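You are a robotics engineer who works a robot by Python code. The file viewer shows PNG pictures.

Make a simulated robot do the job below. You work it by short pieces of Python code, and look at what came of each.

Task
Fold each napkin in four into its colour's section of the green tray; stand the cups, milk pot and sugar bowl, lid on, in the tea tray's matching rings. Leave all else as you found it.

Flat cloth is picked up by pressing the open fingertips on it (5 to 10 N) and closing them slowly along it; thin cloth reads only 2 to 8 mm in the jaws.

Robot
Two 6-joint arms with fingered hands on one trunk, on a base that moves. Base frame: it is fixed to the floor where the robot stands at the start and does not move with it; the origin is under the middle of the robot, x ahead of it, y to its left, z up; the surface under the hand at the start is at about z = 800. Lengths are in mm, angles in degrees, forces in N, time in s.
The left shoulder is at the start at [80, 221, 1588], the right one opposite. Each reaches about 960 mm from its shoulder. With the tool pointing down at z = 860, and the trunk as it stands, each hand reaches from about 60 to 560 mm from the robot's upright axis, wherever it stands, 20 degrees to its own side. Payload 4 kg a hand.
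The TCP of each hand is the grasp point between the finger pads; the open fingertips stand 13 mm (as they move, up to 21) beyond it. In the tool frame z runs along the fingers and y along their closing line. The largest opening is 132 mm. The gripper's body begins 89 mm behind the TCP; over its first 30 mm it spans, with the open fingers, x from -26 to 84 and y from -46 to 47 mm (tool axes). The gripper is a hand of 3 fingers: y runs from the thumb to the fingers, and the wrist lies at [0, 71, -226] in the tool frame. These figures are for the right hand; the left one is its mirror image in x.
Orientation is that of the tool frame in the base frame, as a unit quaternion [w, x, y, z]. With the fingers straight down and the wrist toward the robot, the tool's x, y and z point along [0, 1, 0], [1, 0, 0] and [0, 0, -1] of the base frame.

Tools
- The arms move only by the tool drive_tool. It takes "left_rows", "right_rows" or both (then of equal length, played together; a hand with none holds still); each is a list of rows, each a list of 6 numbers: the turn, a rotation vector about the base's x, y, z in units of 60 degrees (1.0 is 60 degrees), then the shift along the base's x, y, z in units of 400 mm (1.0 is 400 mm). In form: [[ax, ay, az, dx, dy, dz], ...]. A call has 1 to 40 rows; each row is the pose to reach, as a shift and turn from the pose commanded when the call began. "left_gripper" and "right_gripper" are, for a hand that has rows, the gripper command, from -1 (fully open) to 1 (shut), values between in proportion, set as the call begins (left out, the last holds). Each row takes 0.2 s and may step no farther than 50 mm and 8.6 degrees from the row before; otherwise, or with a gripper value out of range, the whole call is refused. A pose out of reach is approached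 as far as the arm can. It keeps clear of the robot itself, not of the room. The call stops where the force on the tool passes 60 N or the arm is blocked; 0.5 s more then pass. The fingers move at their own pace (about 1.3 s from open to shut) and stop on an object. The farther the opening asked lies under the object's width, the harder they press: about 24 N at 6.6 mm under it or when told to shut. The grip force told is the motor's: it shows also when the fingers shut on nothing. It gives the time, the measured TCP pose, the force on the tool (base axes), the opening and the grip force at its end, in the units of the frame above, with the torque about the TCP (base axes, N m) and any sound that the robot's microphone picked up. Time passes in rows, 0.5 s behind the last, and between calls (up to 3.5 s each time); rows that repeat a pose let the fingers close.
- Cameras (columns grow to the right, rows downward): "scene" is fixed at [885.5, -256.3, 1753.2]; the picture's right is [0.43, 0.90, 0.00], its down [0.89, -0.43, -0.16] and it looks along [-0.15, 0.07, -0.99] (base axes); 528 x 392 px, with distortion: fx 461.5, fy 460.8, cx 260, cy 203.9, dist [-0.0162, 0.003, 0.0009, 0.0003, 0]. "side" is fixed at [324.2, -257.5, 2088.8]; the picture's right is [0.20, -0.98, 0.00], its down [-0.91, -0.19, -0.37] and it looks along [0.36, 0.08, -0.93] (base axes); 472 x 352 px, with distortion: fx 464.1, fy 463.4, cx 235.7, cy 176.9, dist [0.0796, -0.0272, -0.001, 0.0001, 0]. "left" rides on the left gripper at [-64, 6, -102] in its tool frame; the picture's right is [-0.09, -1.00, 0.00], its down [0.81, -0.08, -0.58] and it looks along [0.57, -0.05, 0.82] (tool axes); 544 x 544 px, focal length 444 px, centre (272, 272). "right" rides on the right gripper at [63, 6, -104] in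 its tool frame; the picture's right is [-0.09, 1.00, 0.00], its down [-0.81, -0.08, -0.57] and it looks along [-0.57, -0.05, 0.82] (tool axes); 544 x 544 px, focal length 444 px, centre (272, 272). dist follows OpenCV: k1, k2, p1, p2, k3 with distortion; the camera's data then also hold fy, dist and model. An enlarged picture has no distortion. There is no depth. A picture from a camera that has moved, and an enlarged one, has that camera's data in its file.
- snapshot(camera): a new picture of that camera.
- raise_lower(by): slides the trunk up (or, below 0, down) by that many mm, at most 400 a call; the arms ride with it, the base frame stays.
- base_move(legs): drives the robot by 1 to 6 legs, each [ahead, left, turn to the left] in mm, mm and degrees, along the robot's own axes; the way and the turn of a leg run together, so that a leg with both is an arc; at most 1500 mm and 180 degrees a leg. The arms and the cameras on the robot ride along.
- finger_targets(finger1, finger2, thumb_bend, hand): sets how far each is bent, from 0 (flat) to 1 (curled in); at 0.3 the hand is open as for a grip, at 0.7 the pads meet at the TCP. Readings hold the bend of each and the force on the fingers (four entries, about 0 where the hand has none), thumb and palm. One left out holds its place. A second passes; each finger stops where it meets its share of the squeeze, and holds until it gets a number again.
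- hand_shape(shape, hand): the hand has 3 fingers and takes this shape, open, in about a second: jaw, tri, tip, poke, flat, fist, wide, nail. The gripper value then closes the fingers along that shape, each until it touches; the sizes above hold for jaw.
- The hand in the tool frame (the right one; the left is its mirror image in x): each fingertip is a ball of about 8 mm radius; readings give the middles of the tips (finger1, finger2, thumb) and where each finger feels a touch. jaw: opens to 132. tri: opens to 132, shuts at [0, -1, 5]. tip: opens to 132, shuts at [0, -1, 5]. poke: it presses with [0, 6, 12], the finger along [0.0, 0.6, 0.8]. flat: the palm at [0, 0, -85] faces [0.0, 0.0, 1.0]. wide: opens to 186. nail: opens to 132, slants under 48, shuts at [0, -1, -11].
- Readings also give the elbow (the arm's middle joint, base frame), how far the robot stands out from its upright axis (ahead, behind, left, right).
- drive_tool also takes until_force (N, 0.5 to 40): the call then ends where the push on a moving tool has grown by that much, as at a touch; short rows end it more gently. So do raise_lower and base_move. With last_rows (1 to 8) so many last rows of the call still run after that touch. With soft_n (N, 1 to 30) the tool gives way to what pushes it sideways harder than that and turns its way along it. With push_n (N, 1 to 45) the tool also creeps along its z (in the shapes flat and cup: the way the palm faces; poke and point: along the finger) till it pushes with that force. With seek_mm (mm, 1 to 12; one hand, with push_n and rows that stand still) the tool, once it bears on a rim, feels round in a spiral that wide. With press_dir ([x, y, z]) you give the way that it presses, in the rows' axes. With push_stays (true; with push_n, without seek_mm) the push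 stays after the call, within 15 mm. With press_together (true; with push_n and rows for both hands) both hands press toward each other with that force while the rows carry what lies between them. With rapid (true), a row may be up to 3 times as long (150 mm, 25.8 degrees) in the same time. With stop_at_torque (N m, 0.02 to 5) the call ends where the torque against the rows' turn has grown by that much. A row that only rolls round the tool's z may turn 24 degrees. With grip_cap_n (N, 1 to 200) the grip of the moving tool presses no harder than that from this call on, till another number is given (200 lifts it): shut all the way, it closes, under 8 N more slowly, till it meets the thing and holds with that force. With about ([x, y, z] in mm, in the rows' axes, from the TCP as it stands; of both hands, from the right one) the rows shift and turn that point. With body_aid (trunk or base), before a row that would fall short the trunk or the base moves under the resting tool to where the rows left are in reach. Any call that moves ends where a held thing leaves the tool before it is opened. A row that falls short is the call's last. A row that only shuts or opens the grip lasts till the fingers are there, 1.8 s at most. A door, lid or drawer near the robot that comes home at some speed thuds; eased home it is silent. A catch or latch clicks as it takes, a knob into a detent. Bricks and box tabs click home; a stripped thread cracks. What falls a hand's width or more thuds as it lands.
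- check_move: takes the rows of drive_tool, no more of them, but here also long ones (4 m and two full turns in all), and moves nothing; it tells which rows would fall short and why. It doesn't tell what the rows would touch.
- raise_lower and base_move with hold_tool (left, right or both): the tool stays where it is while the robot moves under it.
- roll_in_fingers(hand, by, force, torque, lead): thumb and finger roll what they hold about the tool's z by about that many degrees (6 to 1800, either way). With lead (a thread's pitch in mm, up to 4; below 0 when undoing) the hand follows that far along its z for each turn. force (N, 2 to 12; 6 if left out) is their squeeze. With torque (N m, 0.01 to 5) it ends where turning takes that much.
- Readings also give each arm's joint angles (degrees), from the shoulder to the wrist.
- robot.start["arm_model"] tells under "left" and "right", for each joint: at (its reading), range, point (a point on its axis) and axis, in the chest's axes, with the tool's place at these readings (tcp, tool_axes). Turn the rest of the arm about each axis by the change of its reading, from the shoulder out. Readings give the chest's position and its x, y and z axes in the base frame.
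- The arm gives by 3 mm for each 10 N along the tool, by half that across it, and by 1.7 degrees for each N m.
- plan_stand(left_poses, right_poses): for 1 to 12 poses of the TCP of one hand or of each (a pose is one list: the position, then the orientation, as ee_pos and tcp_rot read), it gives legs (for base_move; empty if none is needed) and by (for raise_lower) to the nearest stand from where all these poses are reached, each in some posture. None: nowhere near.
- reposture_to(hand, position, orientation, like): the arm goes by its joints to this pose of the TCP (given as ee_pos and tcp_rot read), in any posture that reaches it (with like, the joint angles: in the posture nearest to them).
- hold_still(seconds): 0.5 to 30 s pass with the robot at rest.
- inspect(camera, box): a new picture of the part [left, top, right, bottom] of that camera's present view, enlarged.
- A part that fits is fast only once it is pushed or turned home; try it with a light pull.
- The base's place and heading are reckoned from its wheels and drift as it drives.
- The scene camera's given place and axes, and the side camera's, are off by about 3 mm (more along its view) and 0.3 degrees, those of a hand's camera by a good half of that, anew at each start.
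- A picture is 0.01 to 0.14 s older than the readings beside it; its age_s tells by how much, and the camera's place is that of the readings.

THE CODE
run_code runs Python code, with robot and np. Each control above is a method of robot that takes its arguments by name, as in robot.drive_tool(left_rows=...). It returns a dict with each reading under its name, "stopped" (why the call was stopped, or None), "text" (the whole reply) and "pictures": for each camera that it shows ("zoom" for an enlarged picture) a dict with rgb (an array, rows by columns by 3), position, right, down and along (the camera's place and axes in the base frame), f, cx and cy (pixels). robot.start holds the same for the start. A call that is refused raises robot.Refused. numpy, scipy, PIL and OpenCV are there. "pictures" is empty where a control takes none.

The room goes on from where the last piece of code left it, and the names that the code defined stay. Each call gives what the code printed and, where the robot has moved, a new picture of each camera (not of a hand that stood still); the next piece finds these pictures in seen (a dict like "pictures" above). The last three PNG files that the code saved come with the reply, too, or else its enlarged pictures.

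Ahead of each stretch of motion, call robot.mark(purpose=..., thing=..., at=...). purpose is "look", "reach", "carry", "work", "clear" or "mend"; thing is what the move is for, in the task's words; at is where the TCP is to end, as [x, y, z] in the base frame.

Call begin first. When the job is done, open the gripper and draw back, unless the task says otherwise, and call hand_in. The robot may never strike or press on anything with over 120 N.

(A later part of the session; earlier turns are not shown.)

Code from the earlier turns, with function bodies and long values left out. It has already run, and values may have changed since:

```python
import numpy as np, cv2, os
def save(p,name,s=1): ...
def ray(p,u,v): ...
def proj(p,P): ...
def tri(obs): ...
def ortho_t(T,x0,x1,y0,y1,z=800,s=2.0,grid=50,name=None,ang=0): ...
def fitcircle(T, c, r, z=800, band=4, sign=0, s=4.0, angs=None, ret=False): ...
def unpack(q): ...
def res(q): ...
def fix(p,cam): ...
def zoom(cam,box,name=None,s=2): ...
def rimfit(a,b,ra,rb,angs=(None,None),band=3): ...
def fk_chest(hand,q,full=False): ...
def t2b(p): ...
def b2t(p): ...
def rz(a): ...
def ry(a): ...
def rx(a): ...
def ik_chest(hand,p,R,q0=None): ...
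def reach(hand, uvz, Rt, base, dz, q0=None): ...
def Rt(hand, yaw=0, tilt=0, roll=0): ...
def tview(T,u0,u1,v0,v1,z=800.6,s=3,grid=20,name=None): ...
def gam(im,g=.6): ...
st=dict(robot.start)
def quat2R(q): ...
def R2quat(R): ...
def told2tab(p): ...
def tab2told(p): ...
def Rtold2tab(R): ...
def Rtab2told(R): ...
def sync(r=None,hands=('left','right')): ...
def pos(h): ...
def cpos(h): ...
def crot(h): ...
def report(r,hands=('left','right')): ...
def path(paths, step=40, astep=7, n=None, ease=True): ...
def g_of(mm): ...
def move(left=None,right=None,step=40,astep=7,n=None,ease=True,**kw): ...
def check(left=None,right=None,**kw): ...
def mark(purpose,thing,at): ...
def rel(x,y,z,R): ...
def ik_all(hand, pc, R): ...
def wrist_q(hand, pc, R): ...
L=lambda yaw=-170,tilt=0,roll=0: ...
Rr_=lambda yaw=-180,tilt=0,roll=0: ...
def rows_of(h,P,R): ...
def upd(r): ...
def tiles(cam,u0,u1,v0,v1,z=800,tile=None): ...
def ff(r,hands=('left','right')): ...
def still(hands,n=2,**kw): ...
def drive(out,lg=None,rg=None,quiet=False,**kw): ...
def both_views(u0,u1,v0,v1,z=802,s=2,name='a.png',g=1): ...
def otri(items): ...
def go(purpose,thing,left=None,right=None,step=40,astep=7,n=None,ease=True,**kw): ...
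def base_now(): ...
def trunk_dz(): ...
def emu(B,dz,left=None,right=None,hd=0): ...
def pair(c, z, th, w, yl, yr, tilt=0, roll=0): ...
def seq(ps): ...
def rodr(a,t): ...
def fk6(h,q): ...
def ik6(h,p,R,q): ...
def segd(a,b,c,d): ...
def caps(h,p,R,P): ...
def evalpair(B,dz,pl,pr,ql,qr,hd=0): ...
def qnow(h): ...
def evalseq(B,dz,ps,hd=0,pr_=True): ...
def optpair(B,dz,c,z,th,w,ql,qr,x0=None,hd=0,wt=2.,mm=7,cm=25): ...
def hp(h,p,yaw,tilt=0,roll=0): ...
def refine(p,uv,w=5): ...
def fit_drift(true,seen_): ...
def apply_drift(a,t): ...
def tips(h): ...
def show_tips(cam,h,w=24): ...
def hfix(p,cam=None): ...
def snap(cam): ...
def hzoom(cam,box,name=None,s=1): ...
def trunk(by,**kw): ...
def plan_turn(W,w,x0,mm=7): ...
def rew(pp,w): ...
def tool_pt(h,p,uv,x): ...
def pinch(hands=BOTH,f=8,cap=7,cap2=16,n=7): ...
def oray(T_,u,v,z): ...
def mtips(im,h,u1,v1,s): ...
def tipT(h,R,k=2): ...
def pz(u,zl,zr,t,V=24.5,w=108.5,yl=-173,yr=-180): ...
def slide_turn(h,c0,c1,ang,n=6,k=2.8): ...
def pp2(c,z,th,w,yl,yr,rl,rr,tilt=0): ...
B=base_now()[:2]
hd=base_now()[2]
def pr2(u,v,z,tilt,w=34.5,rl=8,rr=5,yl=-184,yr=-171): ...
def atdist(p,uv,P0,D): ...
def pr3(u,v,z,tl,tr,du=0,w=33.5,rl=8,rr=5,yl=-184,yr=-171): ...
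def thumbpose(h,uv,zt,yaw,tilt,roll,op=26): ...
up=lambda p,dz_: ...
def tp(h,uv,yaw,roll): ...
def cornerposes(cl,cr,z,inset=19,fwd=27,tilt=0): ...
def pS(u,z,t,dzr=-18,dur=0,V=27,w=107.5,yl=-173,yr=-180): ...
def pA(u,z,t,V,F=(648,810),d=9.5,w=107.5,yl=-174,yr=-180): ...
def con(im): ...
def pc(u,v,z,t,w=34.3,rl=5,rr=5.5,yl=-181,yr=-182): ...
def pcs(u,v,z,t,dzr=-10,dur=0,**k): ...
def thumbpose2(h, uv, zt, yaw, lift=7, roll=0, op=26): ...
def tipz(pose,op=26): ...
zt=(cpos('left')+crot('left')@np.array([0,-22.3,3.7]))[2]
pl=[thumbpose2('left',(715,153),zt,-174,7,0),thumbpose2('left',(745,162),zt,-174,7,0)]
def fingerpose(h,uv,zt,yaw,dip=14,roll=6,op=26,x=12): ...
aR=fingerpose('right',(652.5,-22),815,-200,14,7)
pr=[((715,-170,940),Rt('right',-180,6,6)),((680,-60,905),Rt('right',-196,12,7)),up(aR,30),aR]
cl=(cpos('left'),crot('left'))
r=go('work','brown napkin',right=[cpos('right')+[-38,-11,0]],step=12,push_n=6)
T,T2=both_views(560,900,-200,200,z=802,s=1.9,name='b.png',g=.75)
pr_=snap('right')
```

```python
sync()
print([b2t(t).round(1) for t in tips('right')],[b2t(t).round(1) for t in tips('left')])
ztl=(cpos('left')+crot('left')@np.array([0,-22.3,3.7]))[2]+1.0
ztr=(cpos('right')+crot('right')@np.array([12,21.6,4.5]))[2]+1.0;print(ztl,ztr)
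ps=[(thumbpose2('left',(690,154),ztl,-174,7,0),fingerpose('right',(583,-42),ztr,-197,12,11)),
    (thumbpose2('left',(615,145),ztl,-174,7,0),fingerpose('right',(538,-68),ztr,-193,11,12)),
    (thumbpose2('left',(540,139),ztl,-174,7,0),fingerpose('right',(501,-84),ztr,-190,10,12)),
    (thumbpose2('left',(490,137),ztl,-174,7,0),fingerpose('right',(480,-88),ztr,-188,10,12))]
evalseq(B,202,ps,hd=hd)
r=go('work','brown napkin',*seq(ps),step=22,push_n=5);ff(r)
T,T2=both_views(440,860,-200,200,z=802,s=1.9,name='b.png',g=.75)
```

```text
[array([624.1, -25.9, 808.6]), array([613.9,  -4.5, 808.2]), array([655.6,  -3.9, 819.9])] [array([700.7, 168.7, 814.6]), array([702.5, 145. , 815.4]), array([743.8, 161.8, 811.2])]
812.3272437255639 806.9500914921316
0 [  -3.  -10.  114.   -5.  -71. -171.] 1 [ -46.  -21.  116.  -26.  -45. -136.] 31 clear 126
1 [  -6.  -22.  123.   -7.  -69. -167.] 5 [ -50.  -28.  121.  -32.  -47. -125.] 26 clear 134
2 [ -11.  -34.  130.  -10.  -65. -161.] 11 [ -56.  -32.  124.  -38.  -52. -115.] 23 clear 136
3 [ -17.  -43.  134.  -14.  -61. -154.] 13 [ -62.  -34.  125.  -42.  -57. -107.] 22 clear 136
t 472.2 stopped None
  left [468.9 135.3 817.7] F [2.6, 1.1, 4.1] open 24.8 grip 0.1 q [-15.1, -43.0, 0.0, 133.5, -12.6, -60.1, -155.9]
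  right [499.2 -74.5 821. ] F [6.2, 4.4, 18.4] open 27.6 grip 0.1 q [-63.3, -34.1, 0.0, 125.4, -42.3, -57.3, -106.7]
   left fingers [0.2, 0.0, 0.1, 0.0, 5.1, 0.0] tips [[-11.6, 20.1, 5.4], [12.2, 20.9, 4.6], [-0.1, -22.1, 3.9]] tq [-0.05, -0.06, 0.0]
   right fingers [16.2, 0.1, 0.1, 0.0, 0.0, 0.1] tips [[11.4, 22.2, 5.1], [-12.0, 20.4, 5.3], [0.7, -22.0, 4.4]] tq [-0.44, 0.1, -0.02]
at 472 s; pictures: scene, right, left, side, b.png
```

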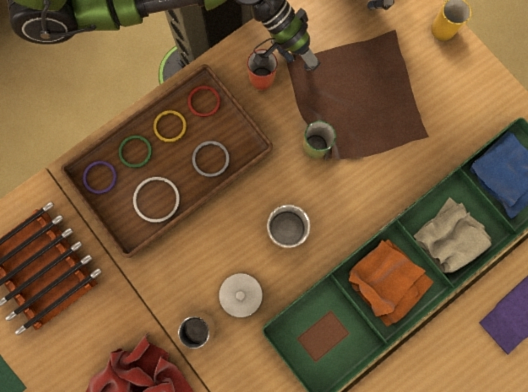

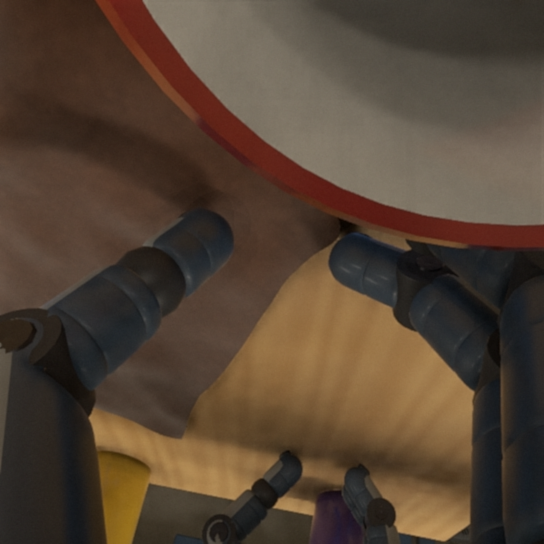

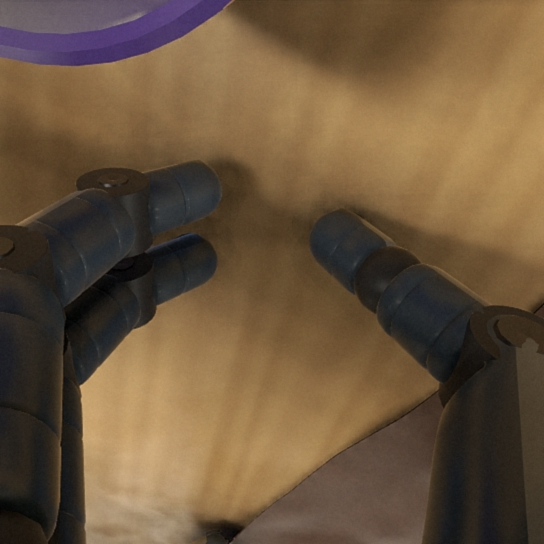

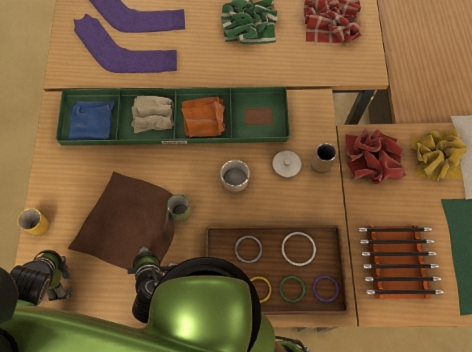

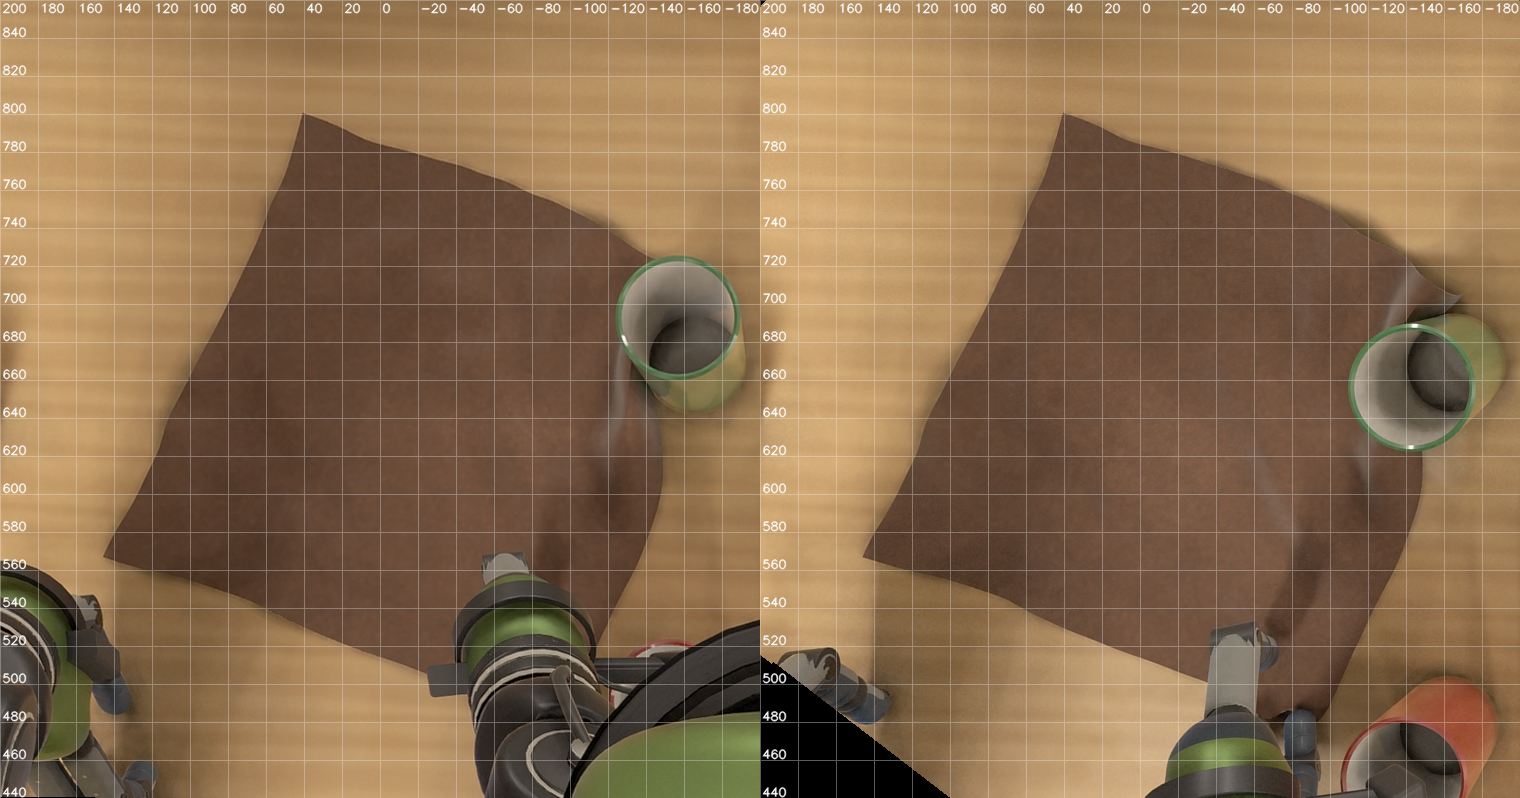

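```python
sync()
a,b=cornerposes((567,146),(475,-92),824);print(a[0],b[0])
Rl=Rt('left',-182,0,0)
a=(a[0]+[1.5,0,0],Rl)
pl=[(cpos('left')+[8,0,16],crot('left')),((550,124,850),Rl),up(a,12),a]
pr=[(cpos('right')+[-1,0,9],crot('right')),(b[0]+[0,5,16],Rt('right',-172,3,3)),up(b,9),b]
P=[((np.array(x[0],float),x[1]),(np.array(y[0],float),y[1])) for x,y in zip(pl,pr)]
evalseq(B,202,P,hd=hd)
r=go('reach','brown napkin',pl,pr,step=24,lg=27,rg=27)
pl_=snap('left');pr_=snap('right')
T2=tiles('scene',450,560,-130,-30,tile=50)
save(gam(np.hstack([mtips(tview([pl_],530,640,70,170,802,5,10),'left',640,170,5),mtips(tview([pr_],450,560,-130,-30,802,5,10),'right',560,-30,5),mtips(tview(T2,450,560,-130,-30,802,5,10),'right',560,-30,5)]),.7),'a.png')
```

```text
[585.33 118.54 824.  ] [507.03 -84.01 824.  ]
0 [ -15.  -41.  136.  -12.  -65. -157.] 11 [ -62.  -34.  128.  -41.  -58. -109.] 19 clear 137
1 [ -13.  -33.  134.   -8.  -62. -168.] 4 [ -61.  -24.  126.  -38.  -83. -112.] 21 clear 91
2 [ -12.  -27.  128.   -7.  -62. -169.] 3 [ -60.  -19.  123.  -39.  -95. -105.] 20 clear 71
3 [ -12.  -27.  126.   -7.  -60. -169.] 3 [ -60.  -20.  121.  -39.  -94. -104.] 21 clear 71
t 475.3 stopped None
  left [586.2 118.3 820.8] F [0.3, 0.1, -1.3] open 26.0 grip 0.0 q [-11.6, -27.4, 0.0, 125.8, -7.0, -59.8, -169.1]
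  right [504.1 -86.7 815.5] F [0.3, 0.8, 0.4] open 27.6 grip 0.0 q [-61.7, -20.0, 0.0, 119.8, -40.0, -93.6, -101.1]
at 475 s; pictures: scene, right, left, side, a.png
```

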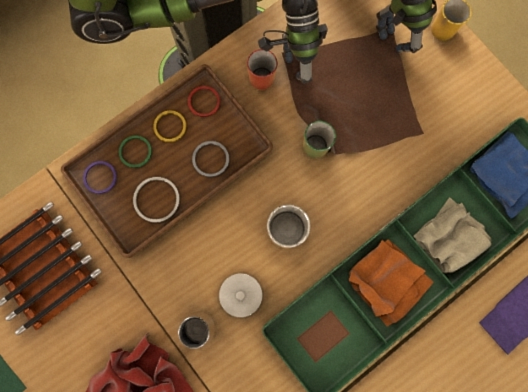

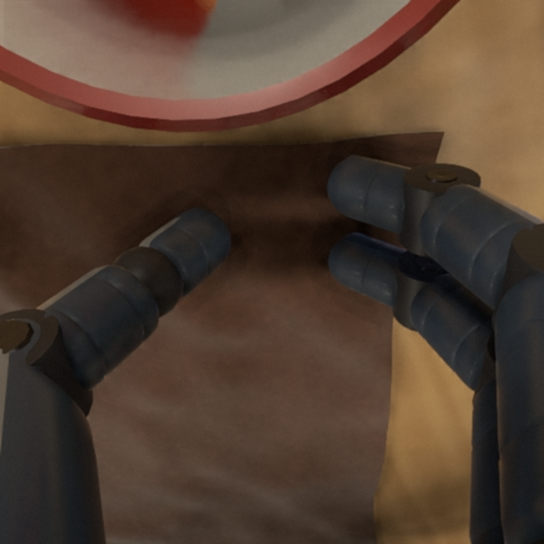

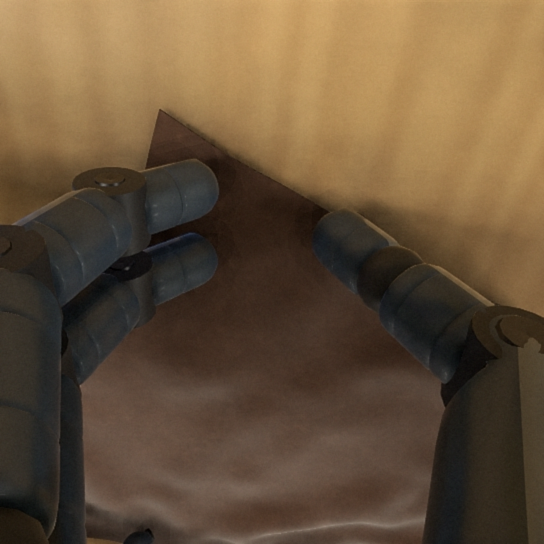

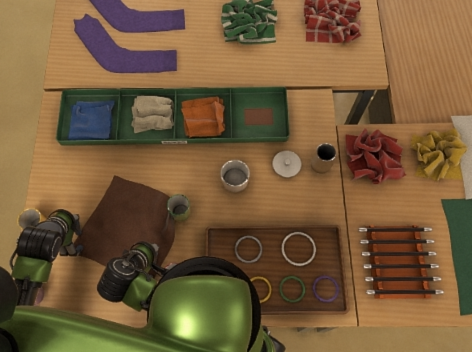

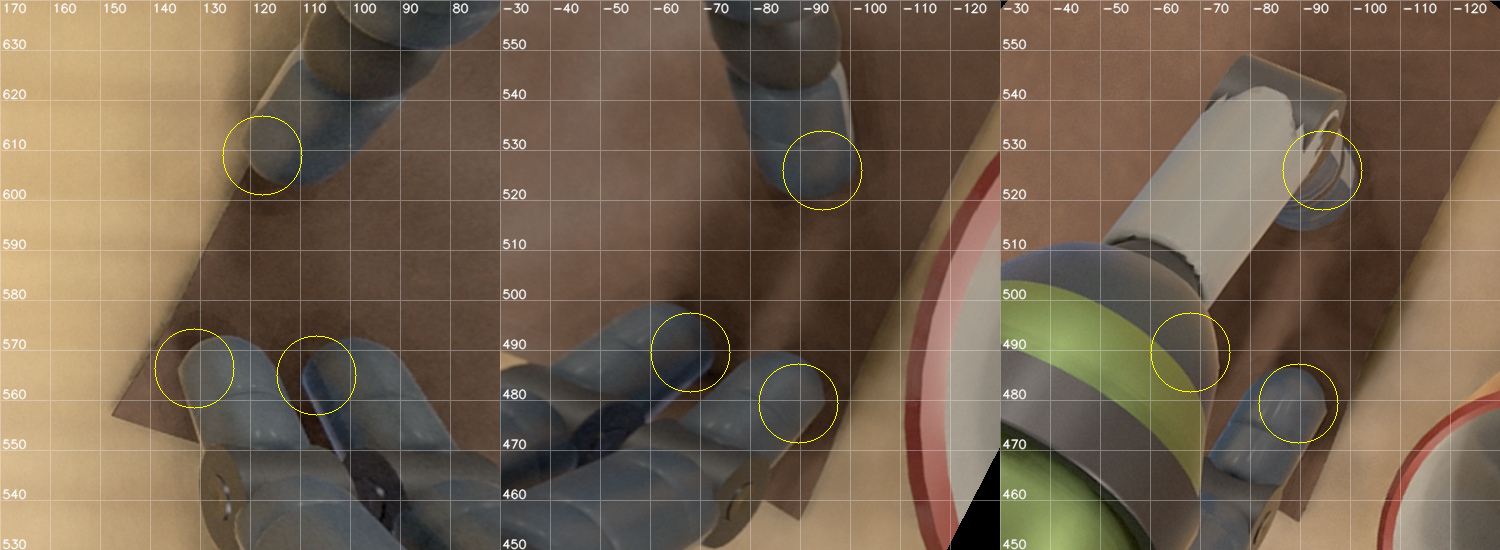

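```python
sync()
a=cpos('left')+[-8.5,-5,0];a[2]=819.5
b=cpos('right')+[-10,4.3,0];b[2]=819.0
r=go('reach','brown napkin',[a+[2,1,2],a],[b+[5,-2,1.5],b],n=3,ease=False,quiet=True)
mark('work','brown napkin',a)
r=pinch()
x=snap('left');y=snap('right');save(gam(np.hstack([x['rgb'],y['rgb']]),.7),'a.png',1.3)
print(pos('left'),pos('right'),np.linalg.norm(pos('left')-pos('right'))/2,st['left_opening'],st['right_opening'])
```

```text
pressed [(array([578.5, 112.9, 814.6]), [0.1, -0.4, 11.4], [0.1, -0.01, 0.01]), (array([494. , -82.2, 814.7]), [-0.5, -0.3, 11.2], [-0.04, -0.16, 0.0])]
t 480.0 stopped None
  left [579.1 112.6 816.5] F [1.6, -0.4, 10.2] open 0.0 grip 7.1 q [-13.7, -28.6, 0.0, 125.6, -8.7, -58.1, -166.4]
  right [493.6 -81.6 814.2] F [1.3, 1.4, 7.3] open 1.9 grip 7.2 q [-64.3, -20.1, 0.0, 119.6, -40.3, -94.9, -98.9]
   left fingers [0.1, 0.0, 0.0, 0.0, 8.3, 0.0] tips [[-12.7, 4.9, 6.0], [11.7, 6.1, 6.2], [0.1, -10.2, 5.9]] tq [0.13, -0.17, 0.03]
   right fingers [0.0, 0.1, 0.1, 0.1, 0.0, 0.0] tips [[12.4, 2.2, 5.6], [-11.9, 8.4, 4.3], [0.0, -11.8, 3.5]] tq [-0.11, 0.05, -0.02]
t 480.7 stopped None
  left [577.8 112.7 815.3] F [0.5, -1.4, 2.9] open 0.0 grip 15.6 q [-13.7, -28.7, 0.0, 125.6, -8.6, -58.3, -166.5]
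  right [493.9 -81.7 813.7] F [-0.2, 1.1, 3.2] open 2.8 grip 16.0 q [-64.3, -20.1, 0.0, 119.6, -40.3, -94.9, -98.9]
   left fingers [0.1, 0.1, 0.1, 0.0, 0.1, 0.0] tips [[-11.6, -1.4, 3.7], [12.4, 4.5, 5.0], [0.2, -6.1, 4.0]] tq [0.07, 0.1, 0.0]
   right fingers [0.0, 0.1, 0.0, 0.1, 0.1, 0.0] tips [[12.1, 3.4, 4.2], [-12.3, 5.4, 2.6], [-0.1, -9.5, 2.7]] tq [-0.06, -0.02, -0.01]
[577.81 112.66 815.3 ] [493.88 -81.71 813.7 ] 105.85798269379593 0.0 2.8
at 481 s; pictures: scene, right, left, side, a.png
```

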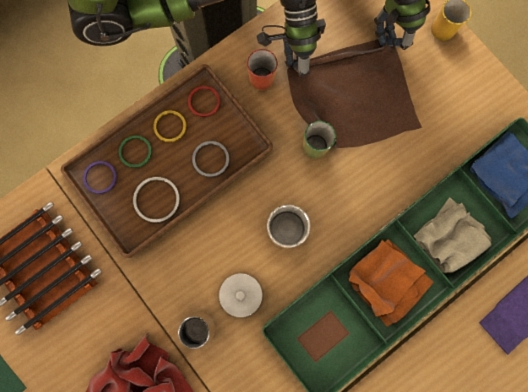

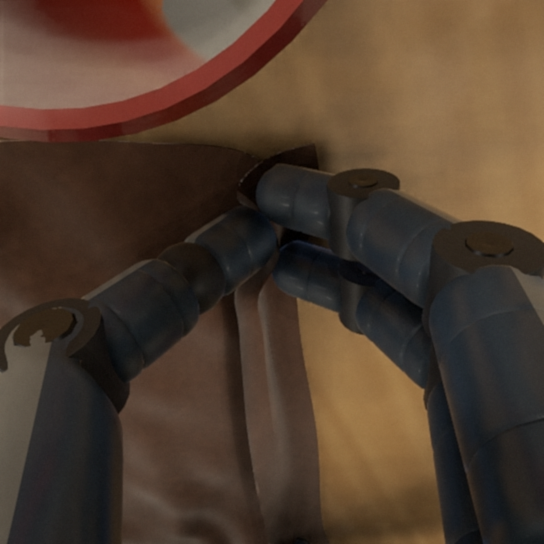

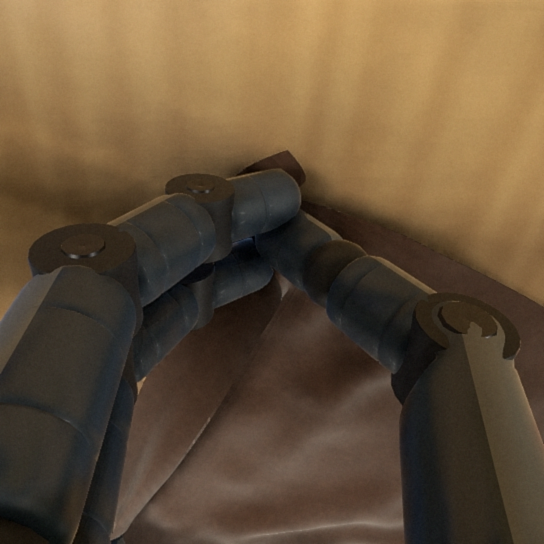

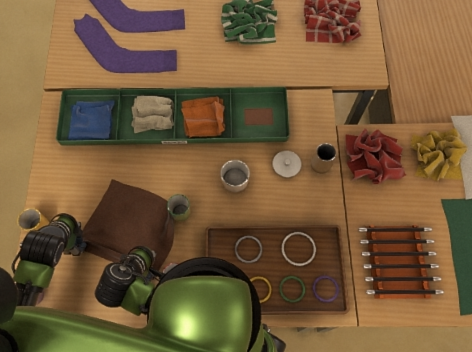

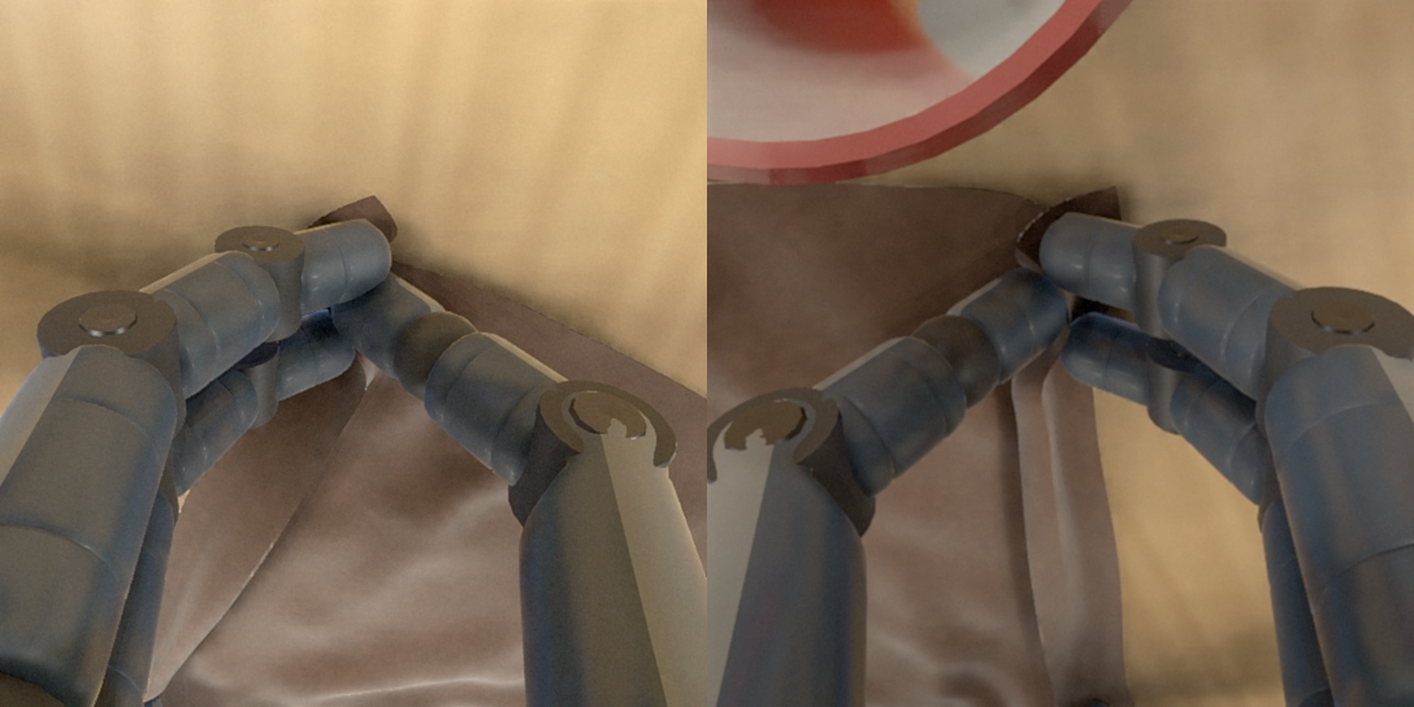

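```python
wc=105.3;V=27
ps=[pp2((520,22),826,-15,wc,-159,-181,0,0),pp2((495,26),838,-7,wc,-159,-181,0,0,-4),pair((476,V),852,0,wc-0.3,-161,-180,-14)]
evalseq(B,202,ps,hd=hd)
r=go('work','brown napkin',*seq(ps),step=16);ff(r)
x=snap('left');y=snap('right');save(gam(np.hstack([x['rgb'],y['rgb']]),.7),'a.png',1.3)
T,T2=both_views(440,800,-200,200,z=802,s=1.9,name='b.png',g=.75)
```

```text
0 [ -17.  -33.  130.  -16.  -60. -154.] 17 [ -63.  -21.  123.  -39.  -91. -107.] 24 clear 63
1 [ -21.  -37.  134.  -22.  -69. -144.] 13 [ -61.  -22.  126.  -33.  -89. -116.] 21 clear 63
2 [ -20.  -34.  137.  -20.  -84. -144.] 10 [ -54.  -20.  128.  -21.  -92. -130.] 19 clear 63
t 484.6 stopped None
  left [476.3 132.8 851.7] F [1.1, 0.4, -1.4] open 0.0 grip 16.1 q [-19.1, -35.3, 0.0, 136.6, -19.2, -82.1, -144.6]
  right [475.6 -78.5 851.7] F [0.8, -0.6, 0.4] open 1.9 grip 15.8 q [-54.7, -19.5, 0.0, 127.4, -21.0, -92.2, -128.6]
   left fingers [0.1, 0.1, 0.1, 0.1, 0.1, 0.1] tips [[-11.6, -1.4, 3.7], [12.4, 4.5, 5.0], [-0.1, -5.7, 3.1]] tq [-0.07, 0.19, 0.02]
   right fingers [0.0, 0.1, 0.0, 0.1, 0.0, 0.0] tips [[12.1, 3.4, 4.2], [-12.2, 2.9, 3.0], [0.3, -8.9, 3.1]] tq [0.12, 0.13, -0.05]
at 486 s; pictures: scene, right, left, side, a.png, b.png
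```

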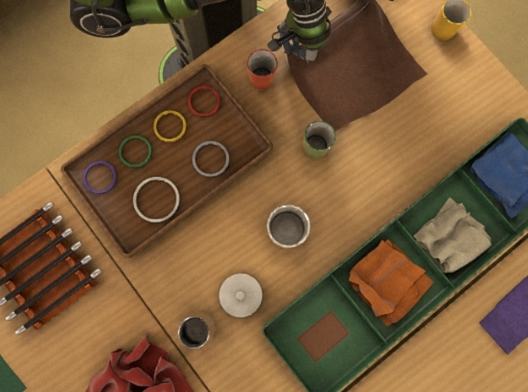

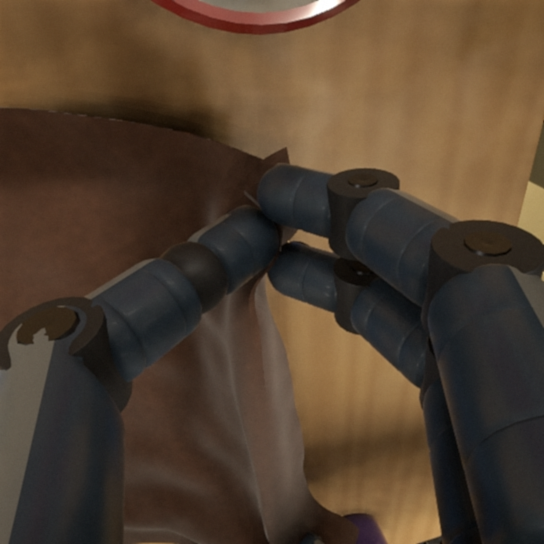

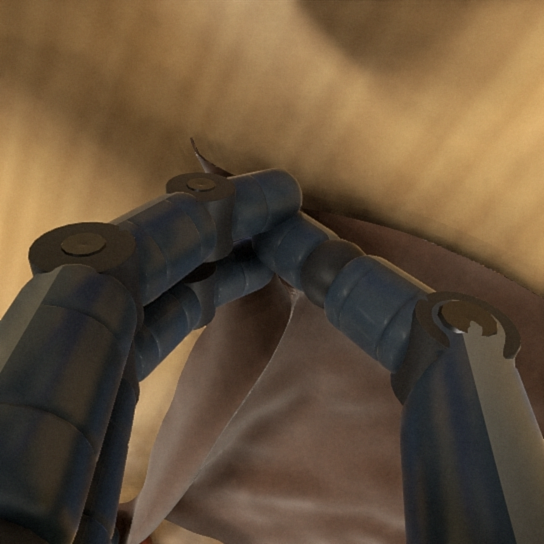

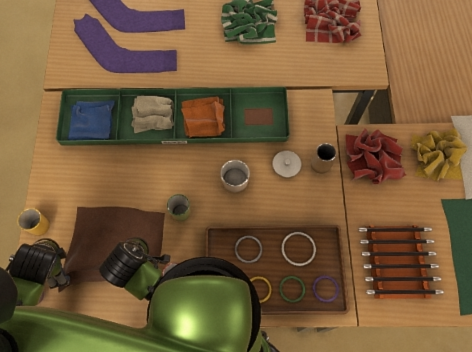

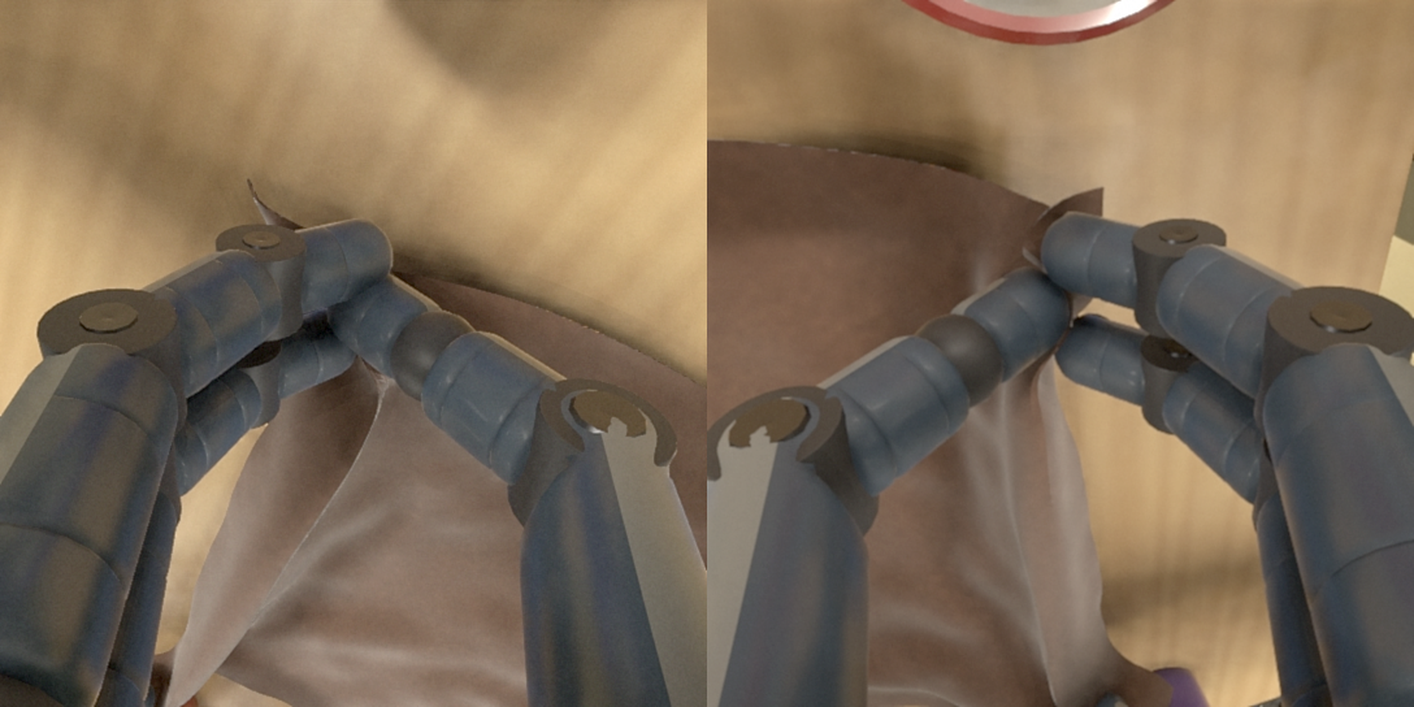

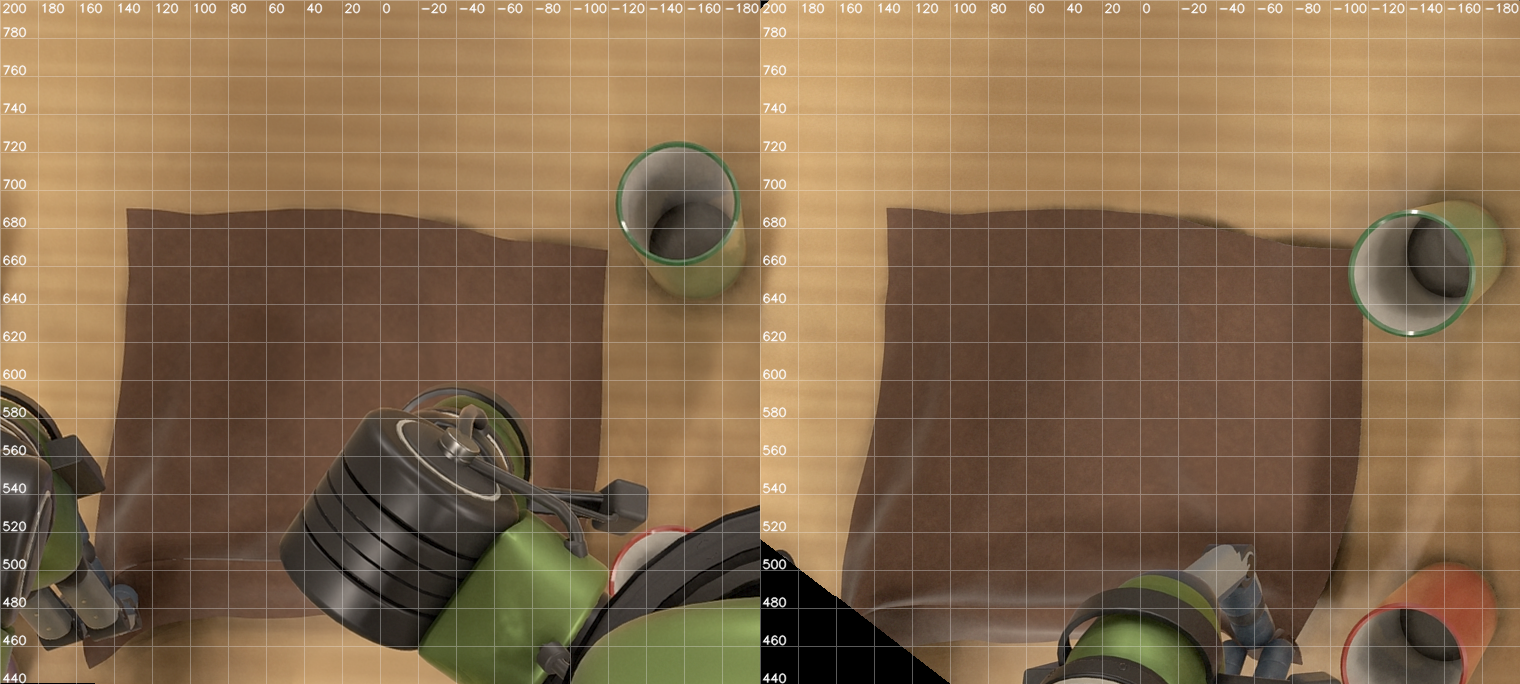

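```python
mark('work','brown napkin',pos('left')+[0,0,191])
r=trunk(191)
x=snap('left');y=snap('right');save(gam(np.hstack([x['rgb'],y['rgb']]),.7),'a.png')
ps_=zoom('scene',[250,0,450,150]);save(gam(ps_['rgb'],.7),'b.png',2)
```

```text
t 488.6 stopped None
  left [ 476.2  132.5 1041.4] F [0.1, -0.3, -1.6] open 0.0 grip 16.1 q [-19.2, -35.3, 0.0, 136.3, -19.3, -82.0, -144.5]
  right [ 476.   -78.4 1042. ] F [0.7, -0.9, 0.2] open 1.9 grip 16.4 q [-54.6, -19.5, 0.0, 127.2, -21.0, -92.1, -128.6]
dz 11.0
at 489 s; pictures: scene, right, left, side, a.png, b.png
```

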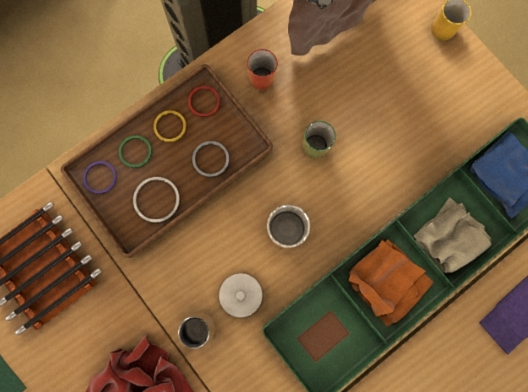

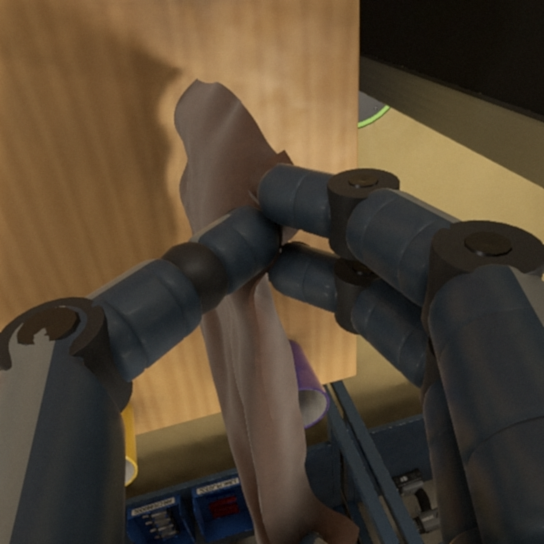

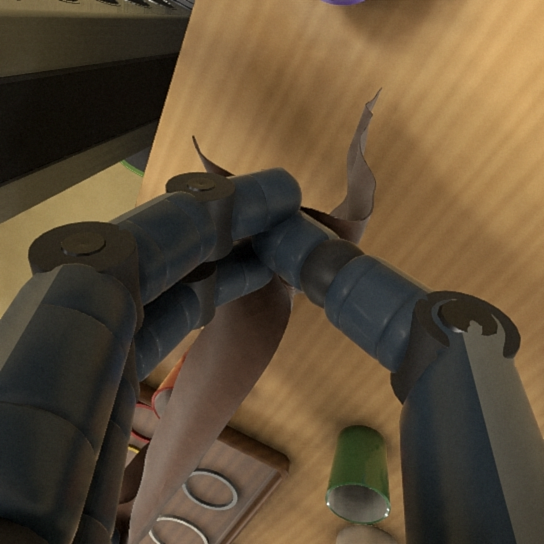

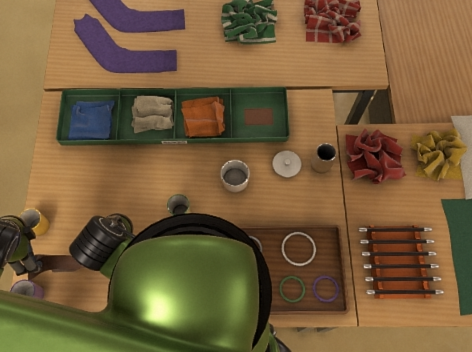

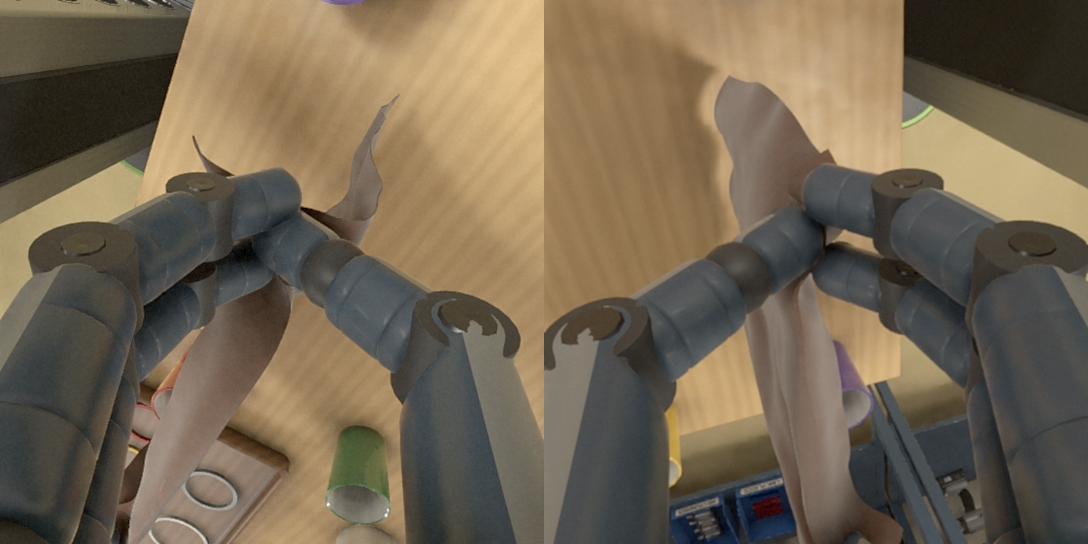

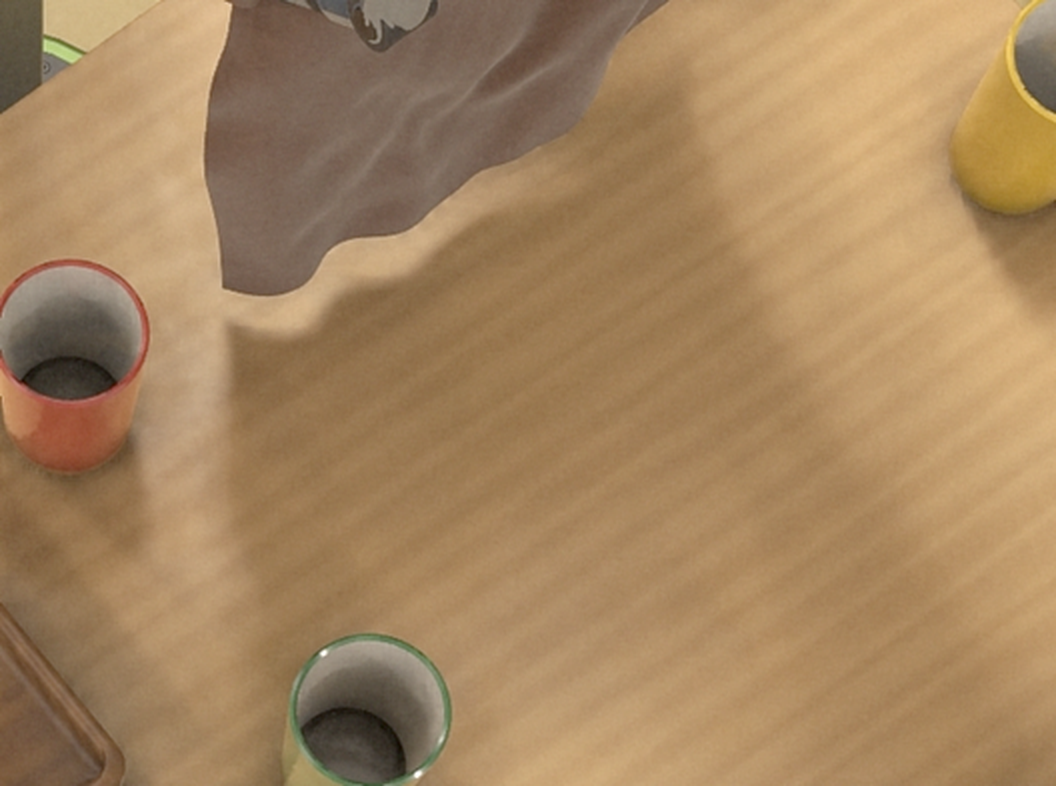

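```python
ps_=zoom('scene',[250,0,450,150]);pl_=snap('left');pr_=snap('right')
a=hzoom('left',[320,50,440,170]);b=hzoom('right',[140,40,260,160])
save(gam(np.hstack([a['rgb'],b['rgb']]),.8),'a.png');save(gam(ps_['rgb'],.7),'b.png',2)
print(a['rgb'].shape)
```

```text
(544, 544, 3)
at 493 s; pictures: a.png, b.png
```

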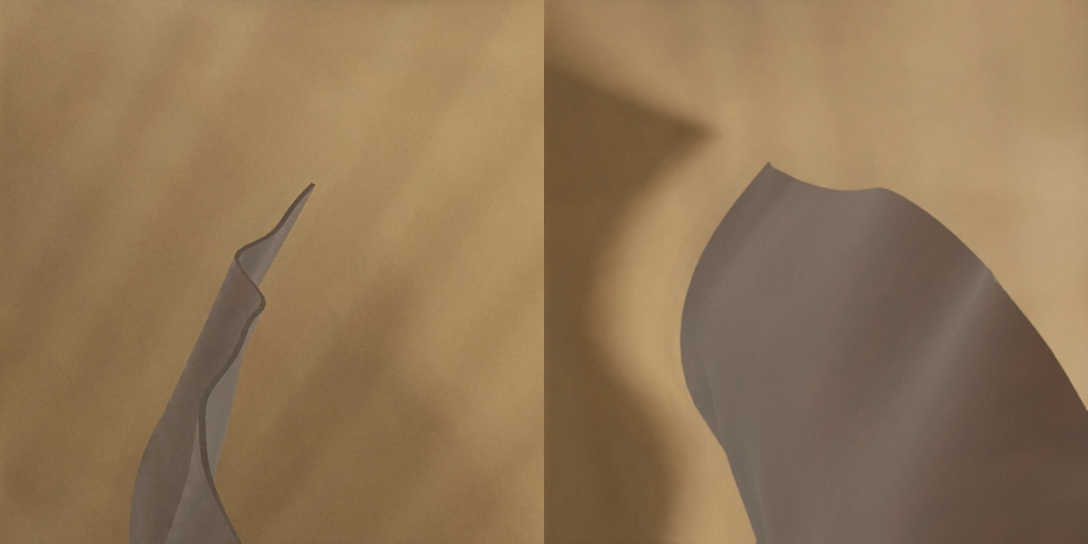

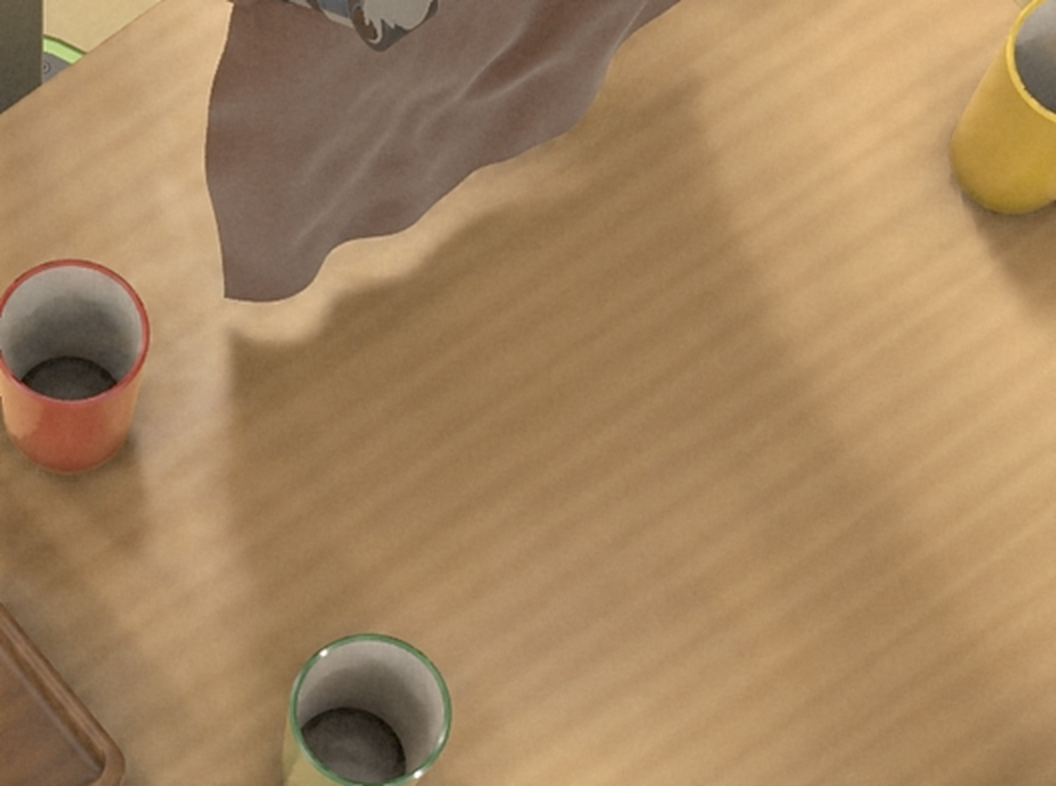

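```python
X,e=tri([(b,769-544,162),(ps_,225/2,297/2)]);print('R corner',b2t(X),e,np.linalg.norm(b2t(X)-pos('right')))
for D in (212,220,228): print(atdist(a,(314,183),pos('left'),D).round(0))
```

```text
R corner [480.96 -81.21 813.43] [0.1, 0.1] 228.6420048443092
[501. 161. 833.]
[501. 160. 825.]
[502. 159. 816.]
at 493 s; pictures: none, as the robot has not moved
```

```python
kk=dict(dzr=9,w=105,yl=-162,yr=-180)
ps=[pS(478,1030,-16,**kk),pS(517,1016,-20,**kk),pS(572,994,-22,**kk),pS(622,964,-18,**kk),pS(655,933,-10,**kk)]
evalseq(B,11,ps,hd=hd)
r=go('work','brown napkin',*seq(ps),step=20);ff(r)
x=snap('left');y=snap('right');save(gam(np.hstack([x['rgb'],y['rgb']]),.7),'a.png')
T,T2=both_views(470,730,-150,200,z=802,s=2.2,name='b.png',g=.75)
```

```text
0 [ -19.  -33.  134.  -18.  -83. -146.] 13 [ -52.  -19.  126.  -19.  -92. -131.] 21 clear 65
1 [ -14.  -24.  126.  -16.  -87. -152.] 20 [ -43.  -13.  120.  -13.  -92. -139.] 23 clear 65
2 [ -11.  -15.  115.  -14.  -87. -155.] 17 [ -36.   -6.  109.  -10.  -89. -145.] 26 clear 65
3 [ -10.  -10.  106.  -15.  -79. -154.] 18 [ -33.   -2.  100.  -12.  -80. -147.] 25 clear 65
4 [ -10.   -9.  101.  -18.  -66. -150.] 22 [ -33.   -2.   95.  -17.  -68. -144.] 28 clear 65
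t 499.9 stopped None
  left [655.1 132.4 933.9] F [0.4, -0.1, -1.6] open 0.0 grip 15.9 q [-9.6, -10.3, 0.0, 101.2, -17.5, -65.2, -150.3]
  right [655.8 -77.9 942.8] F [-0.3, -0.2, 0.2] open 1.6 grip 16.3 q [-33.5, -2.5, 0.0, 95.1, -17.6, -67.7, -143.2]
   left fingers [0.0, 0.0, 0.0, 0.1, 0.1, 0.0] tips [[-11.6, -1.4, 3.7], [12.4, 4.5, 5.0], [-0.1, -5.7, 3.1]] tq [0.01, 0.05, 0.0]
   right fingers [0.0, 0.1, 0.0, 0.0, 0.0, 0.1] tips [[12.1, 3.4, 4.2], [-12.2, 2.9, 3.0], [0.3, -8.9, 3.1]] tq [0.05, -0.03, -0.02]
at 501 s; pictures: scene, right, left, side, a.png, b.png
```

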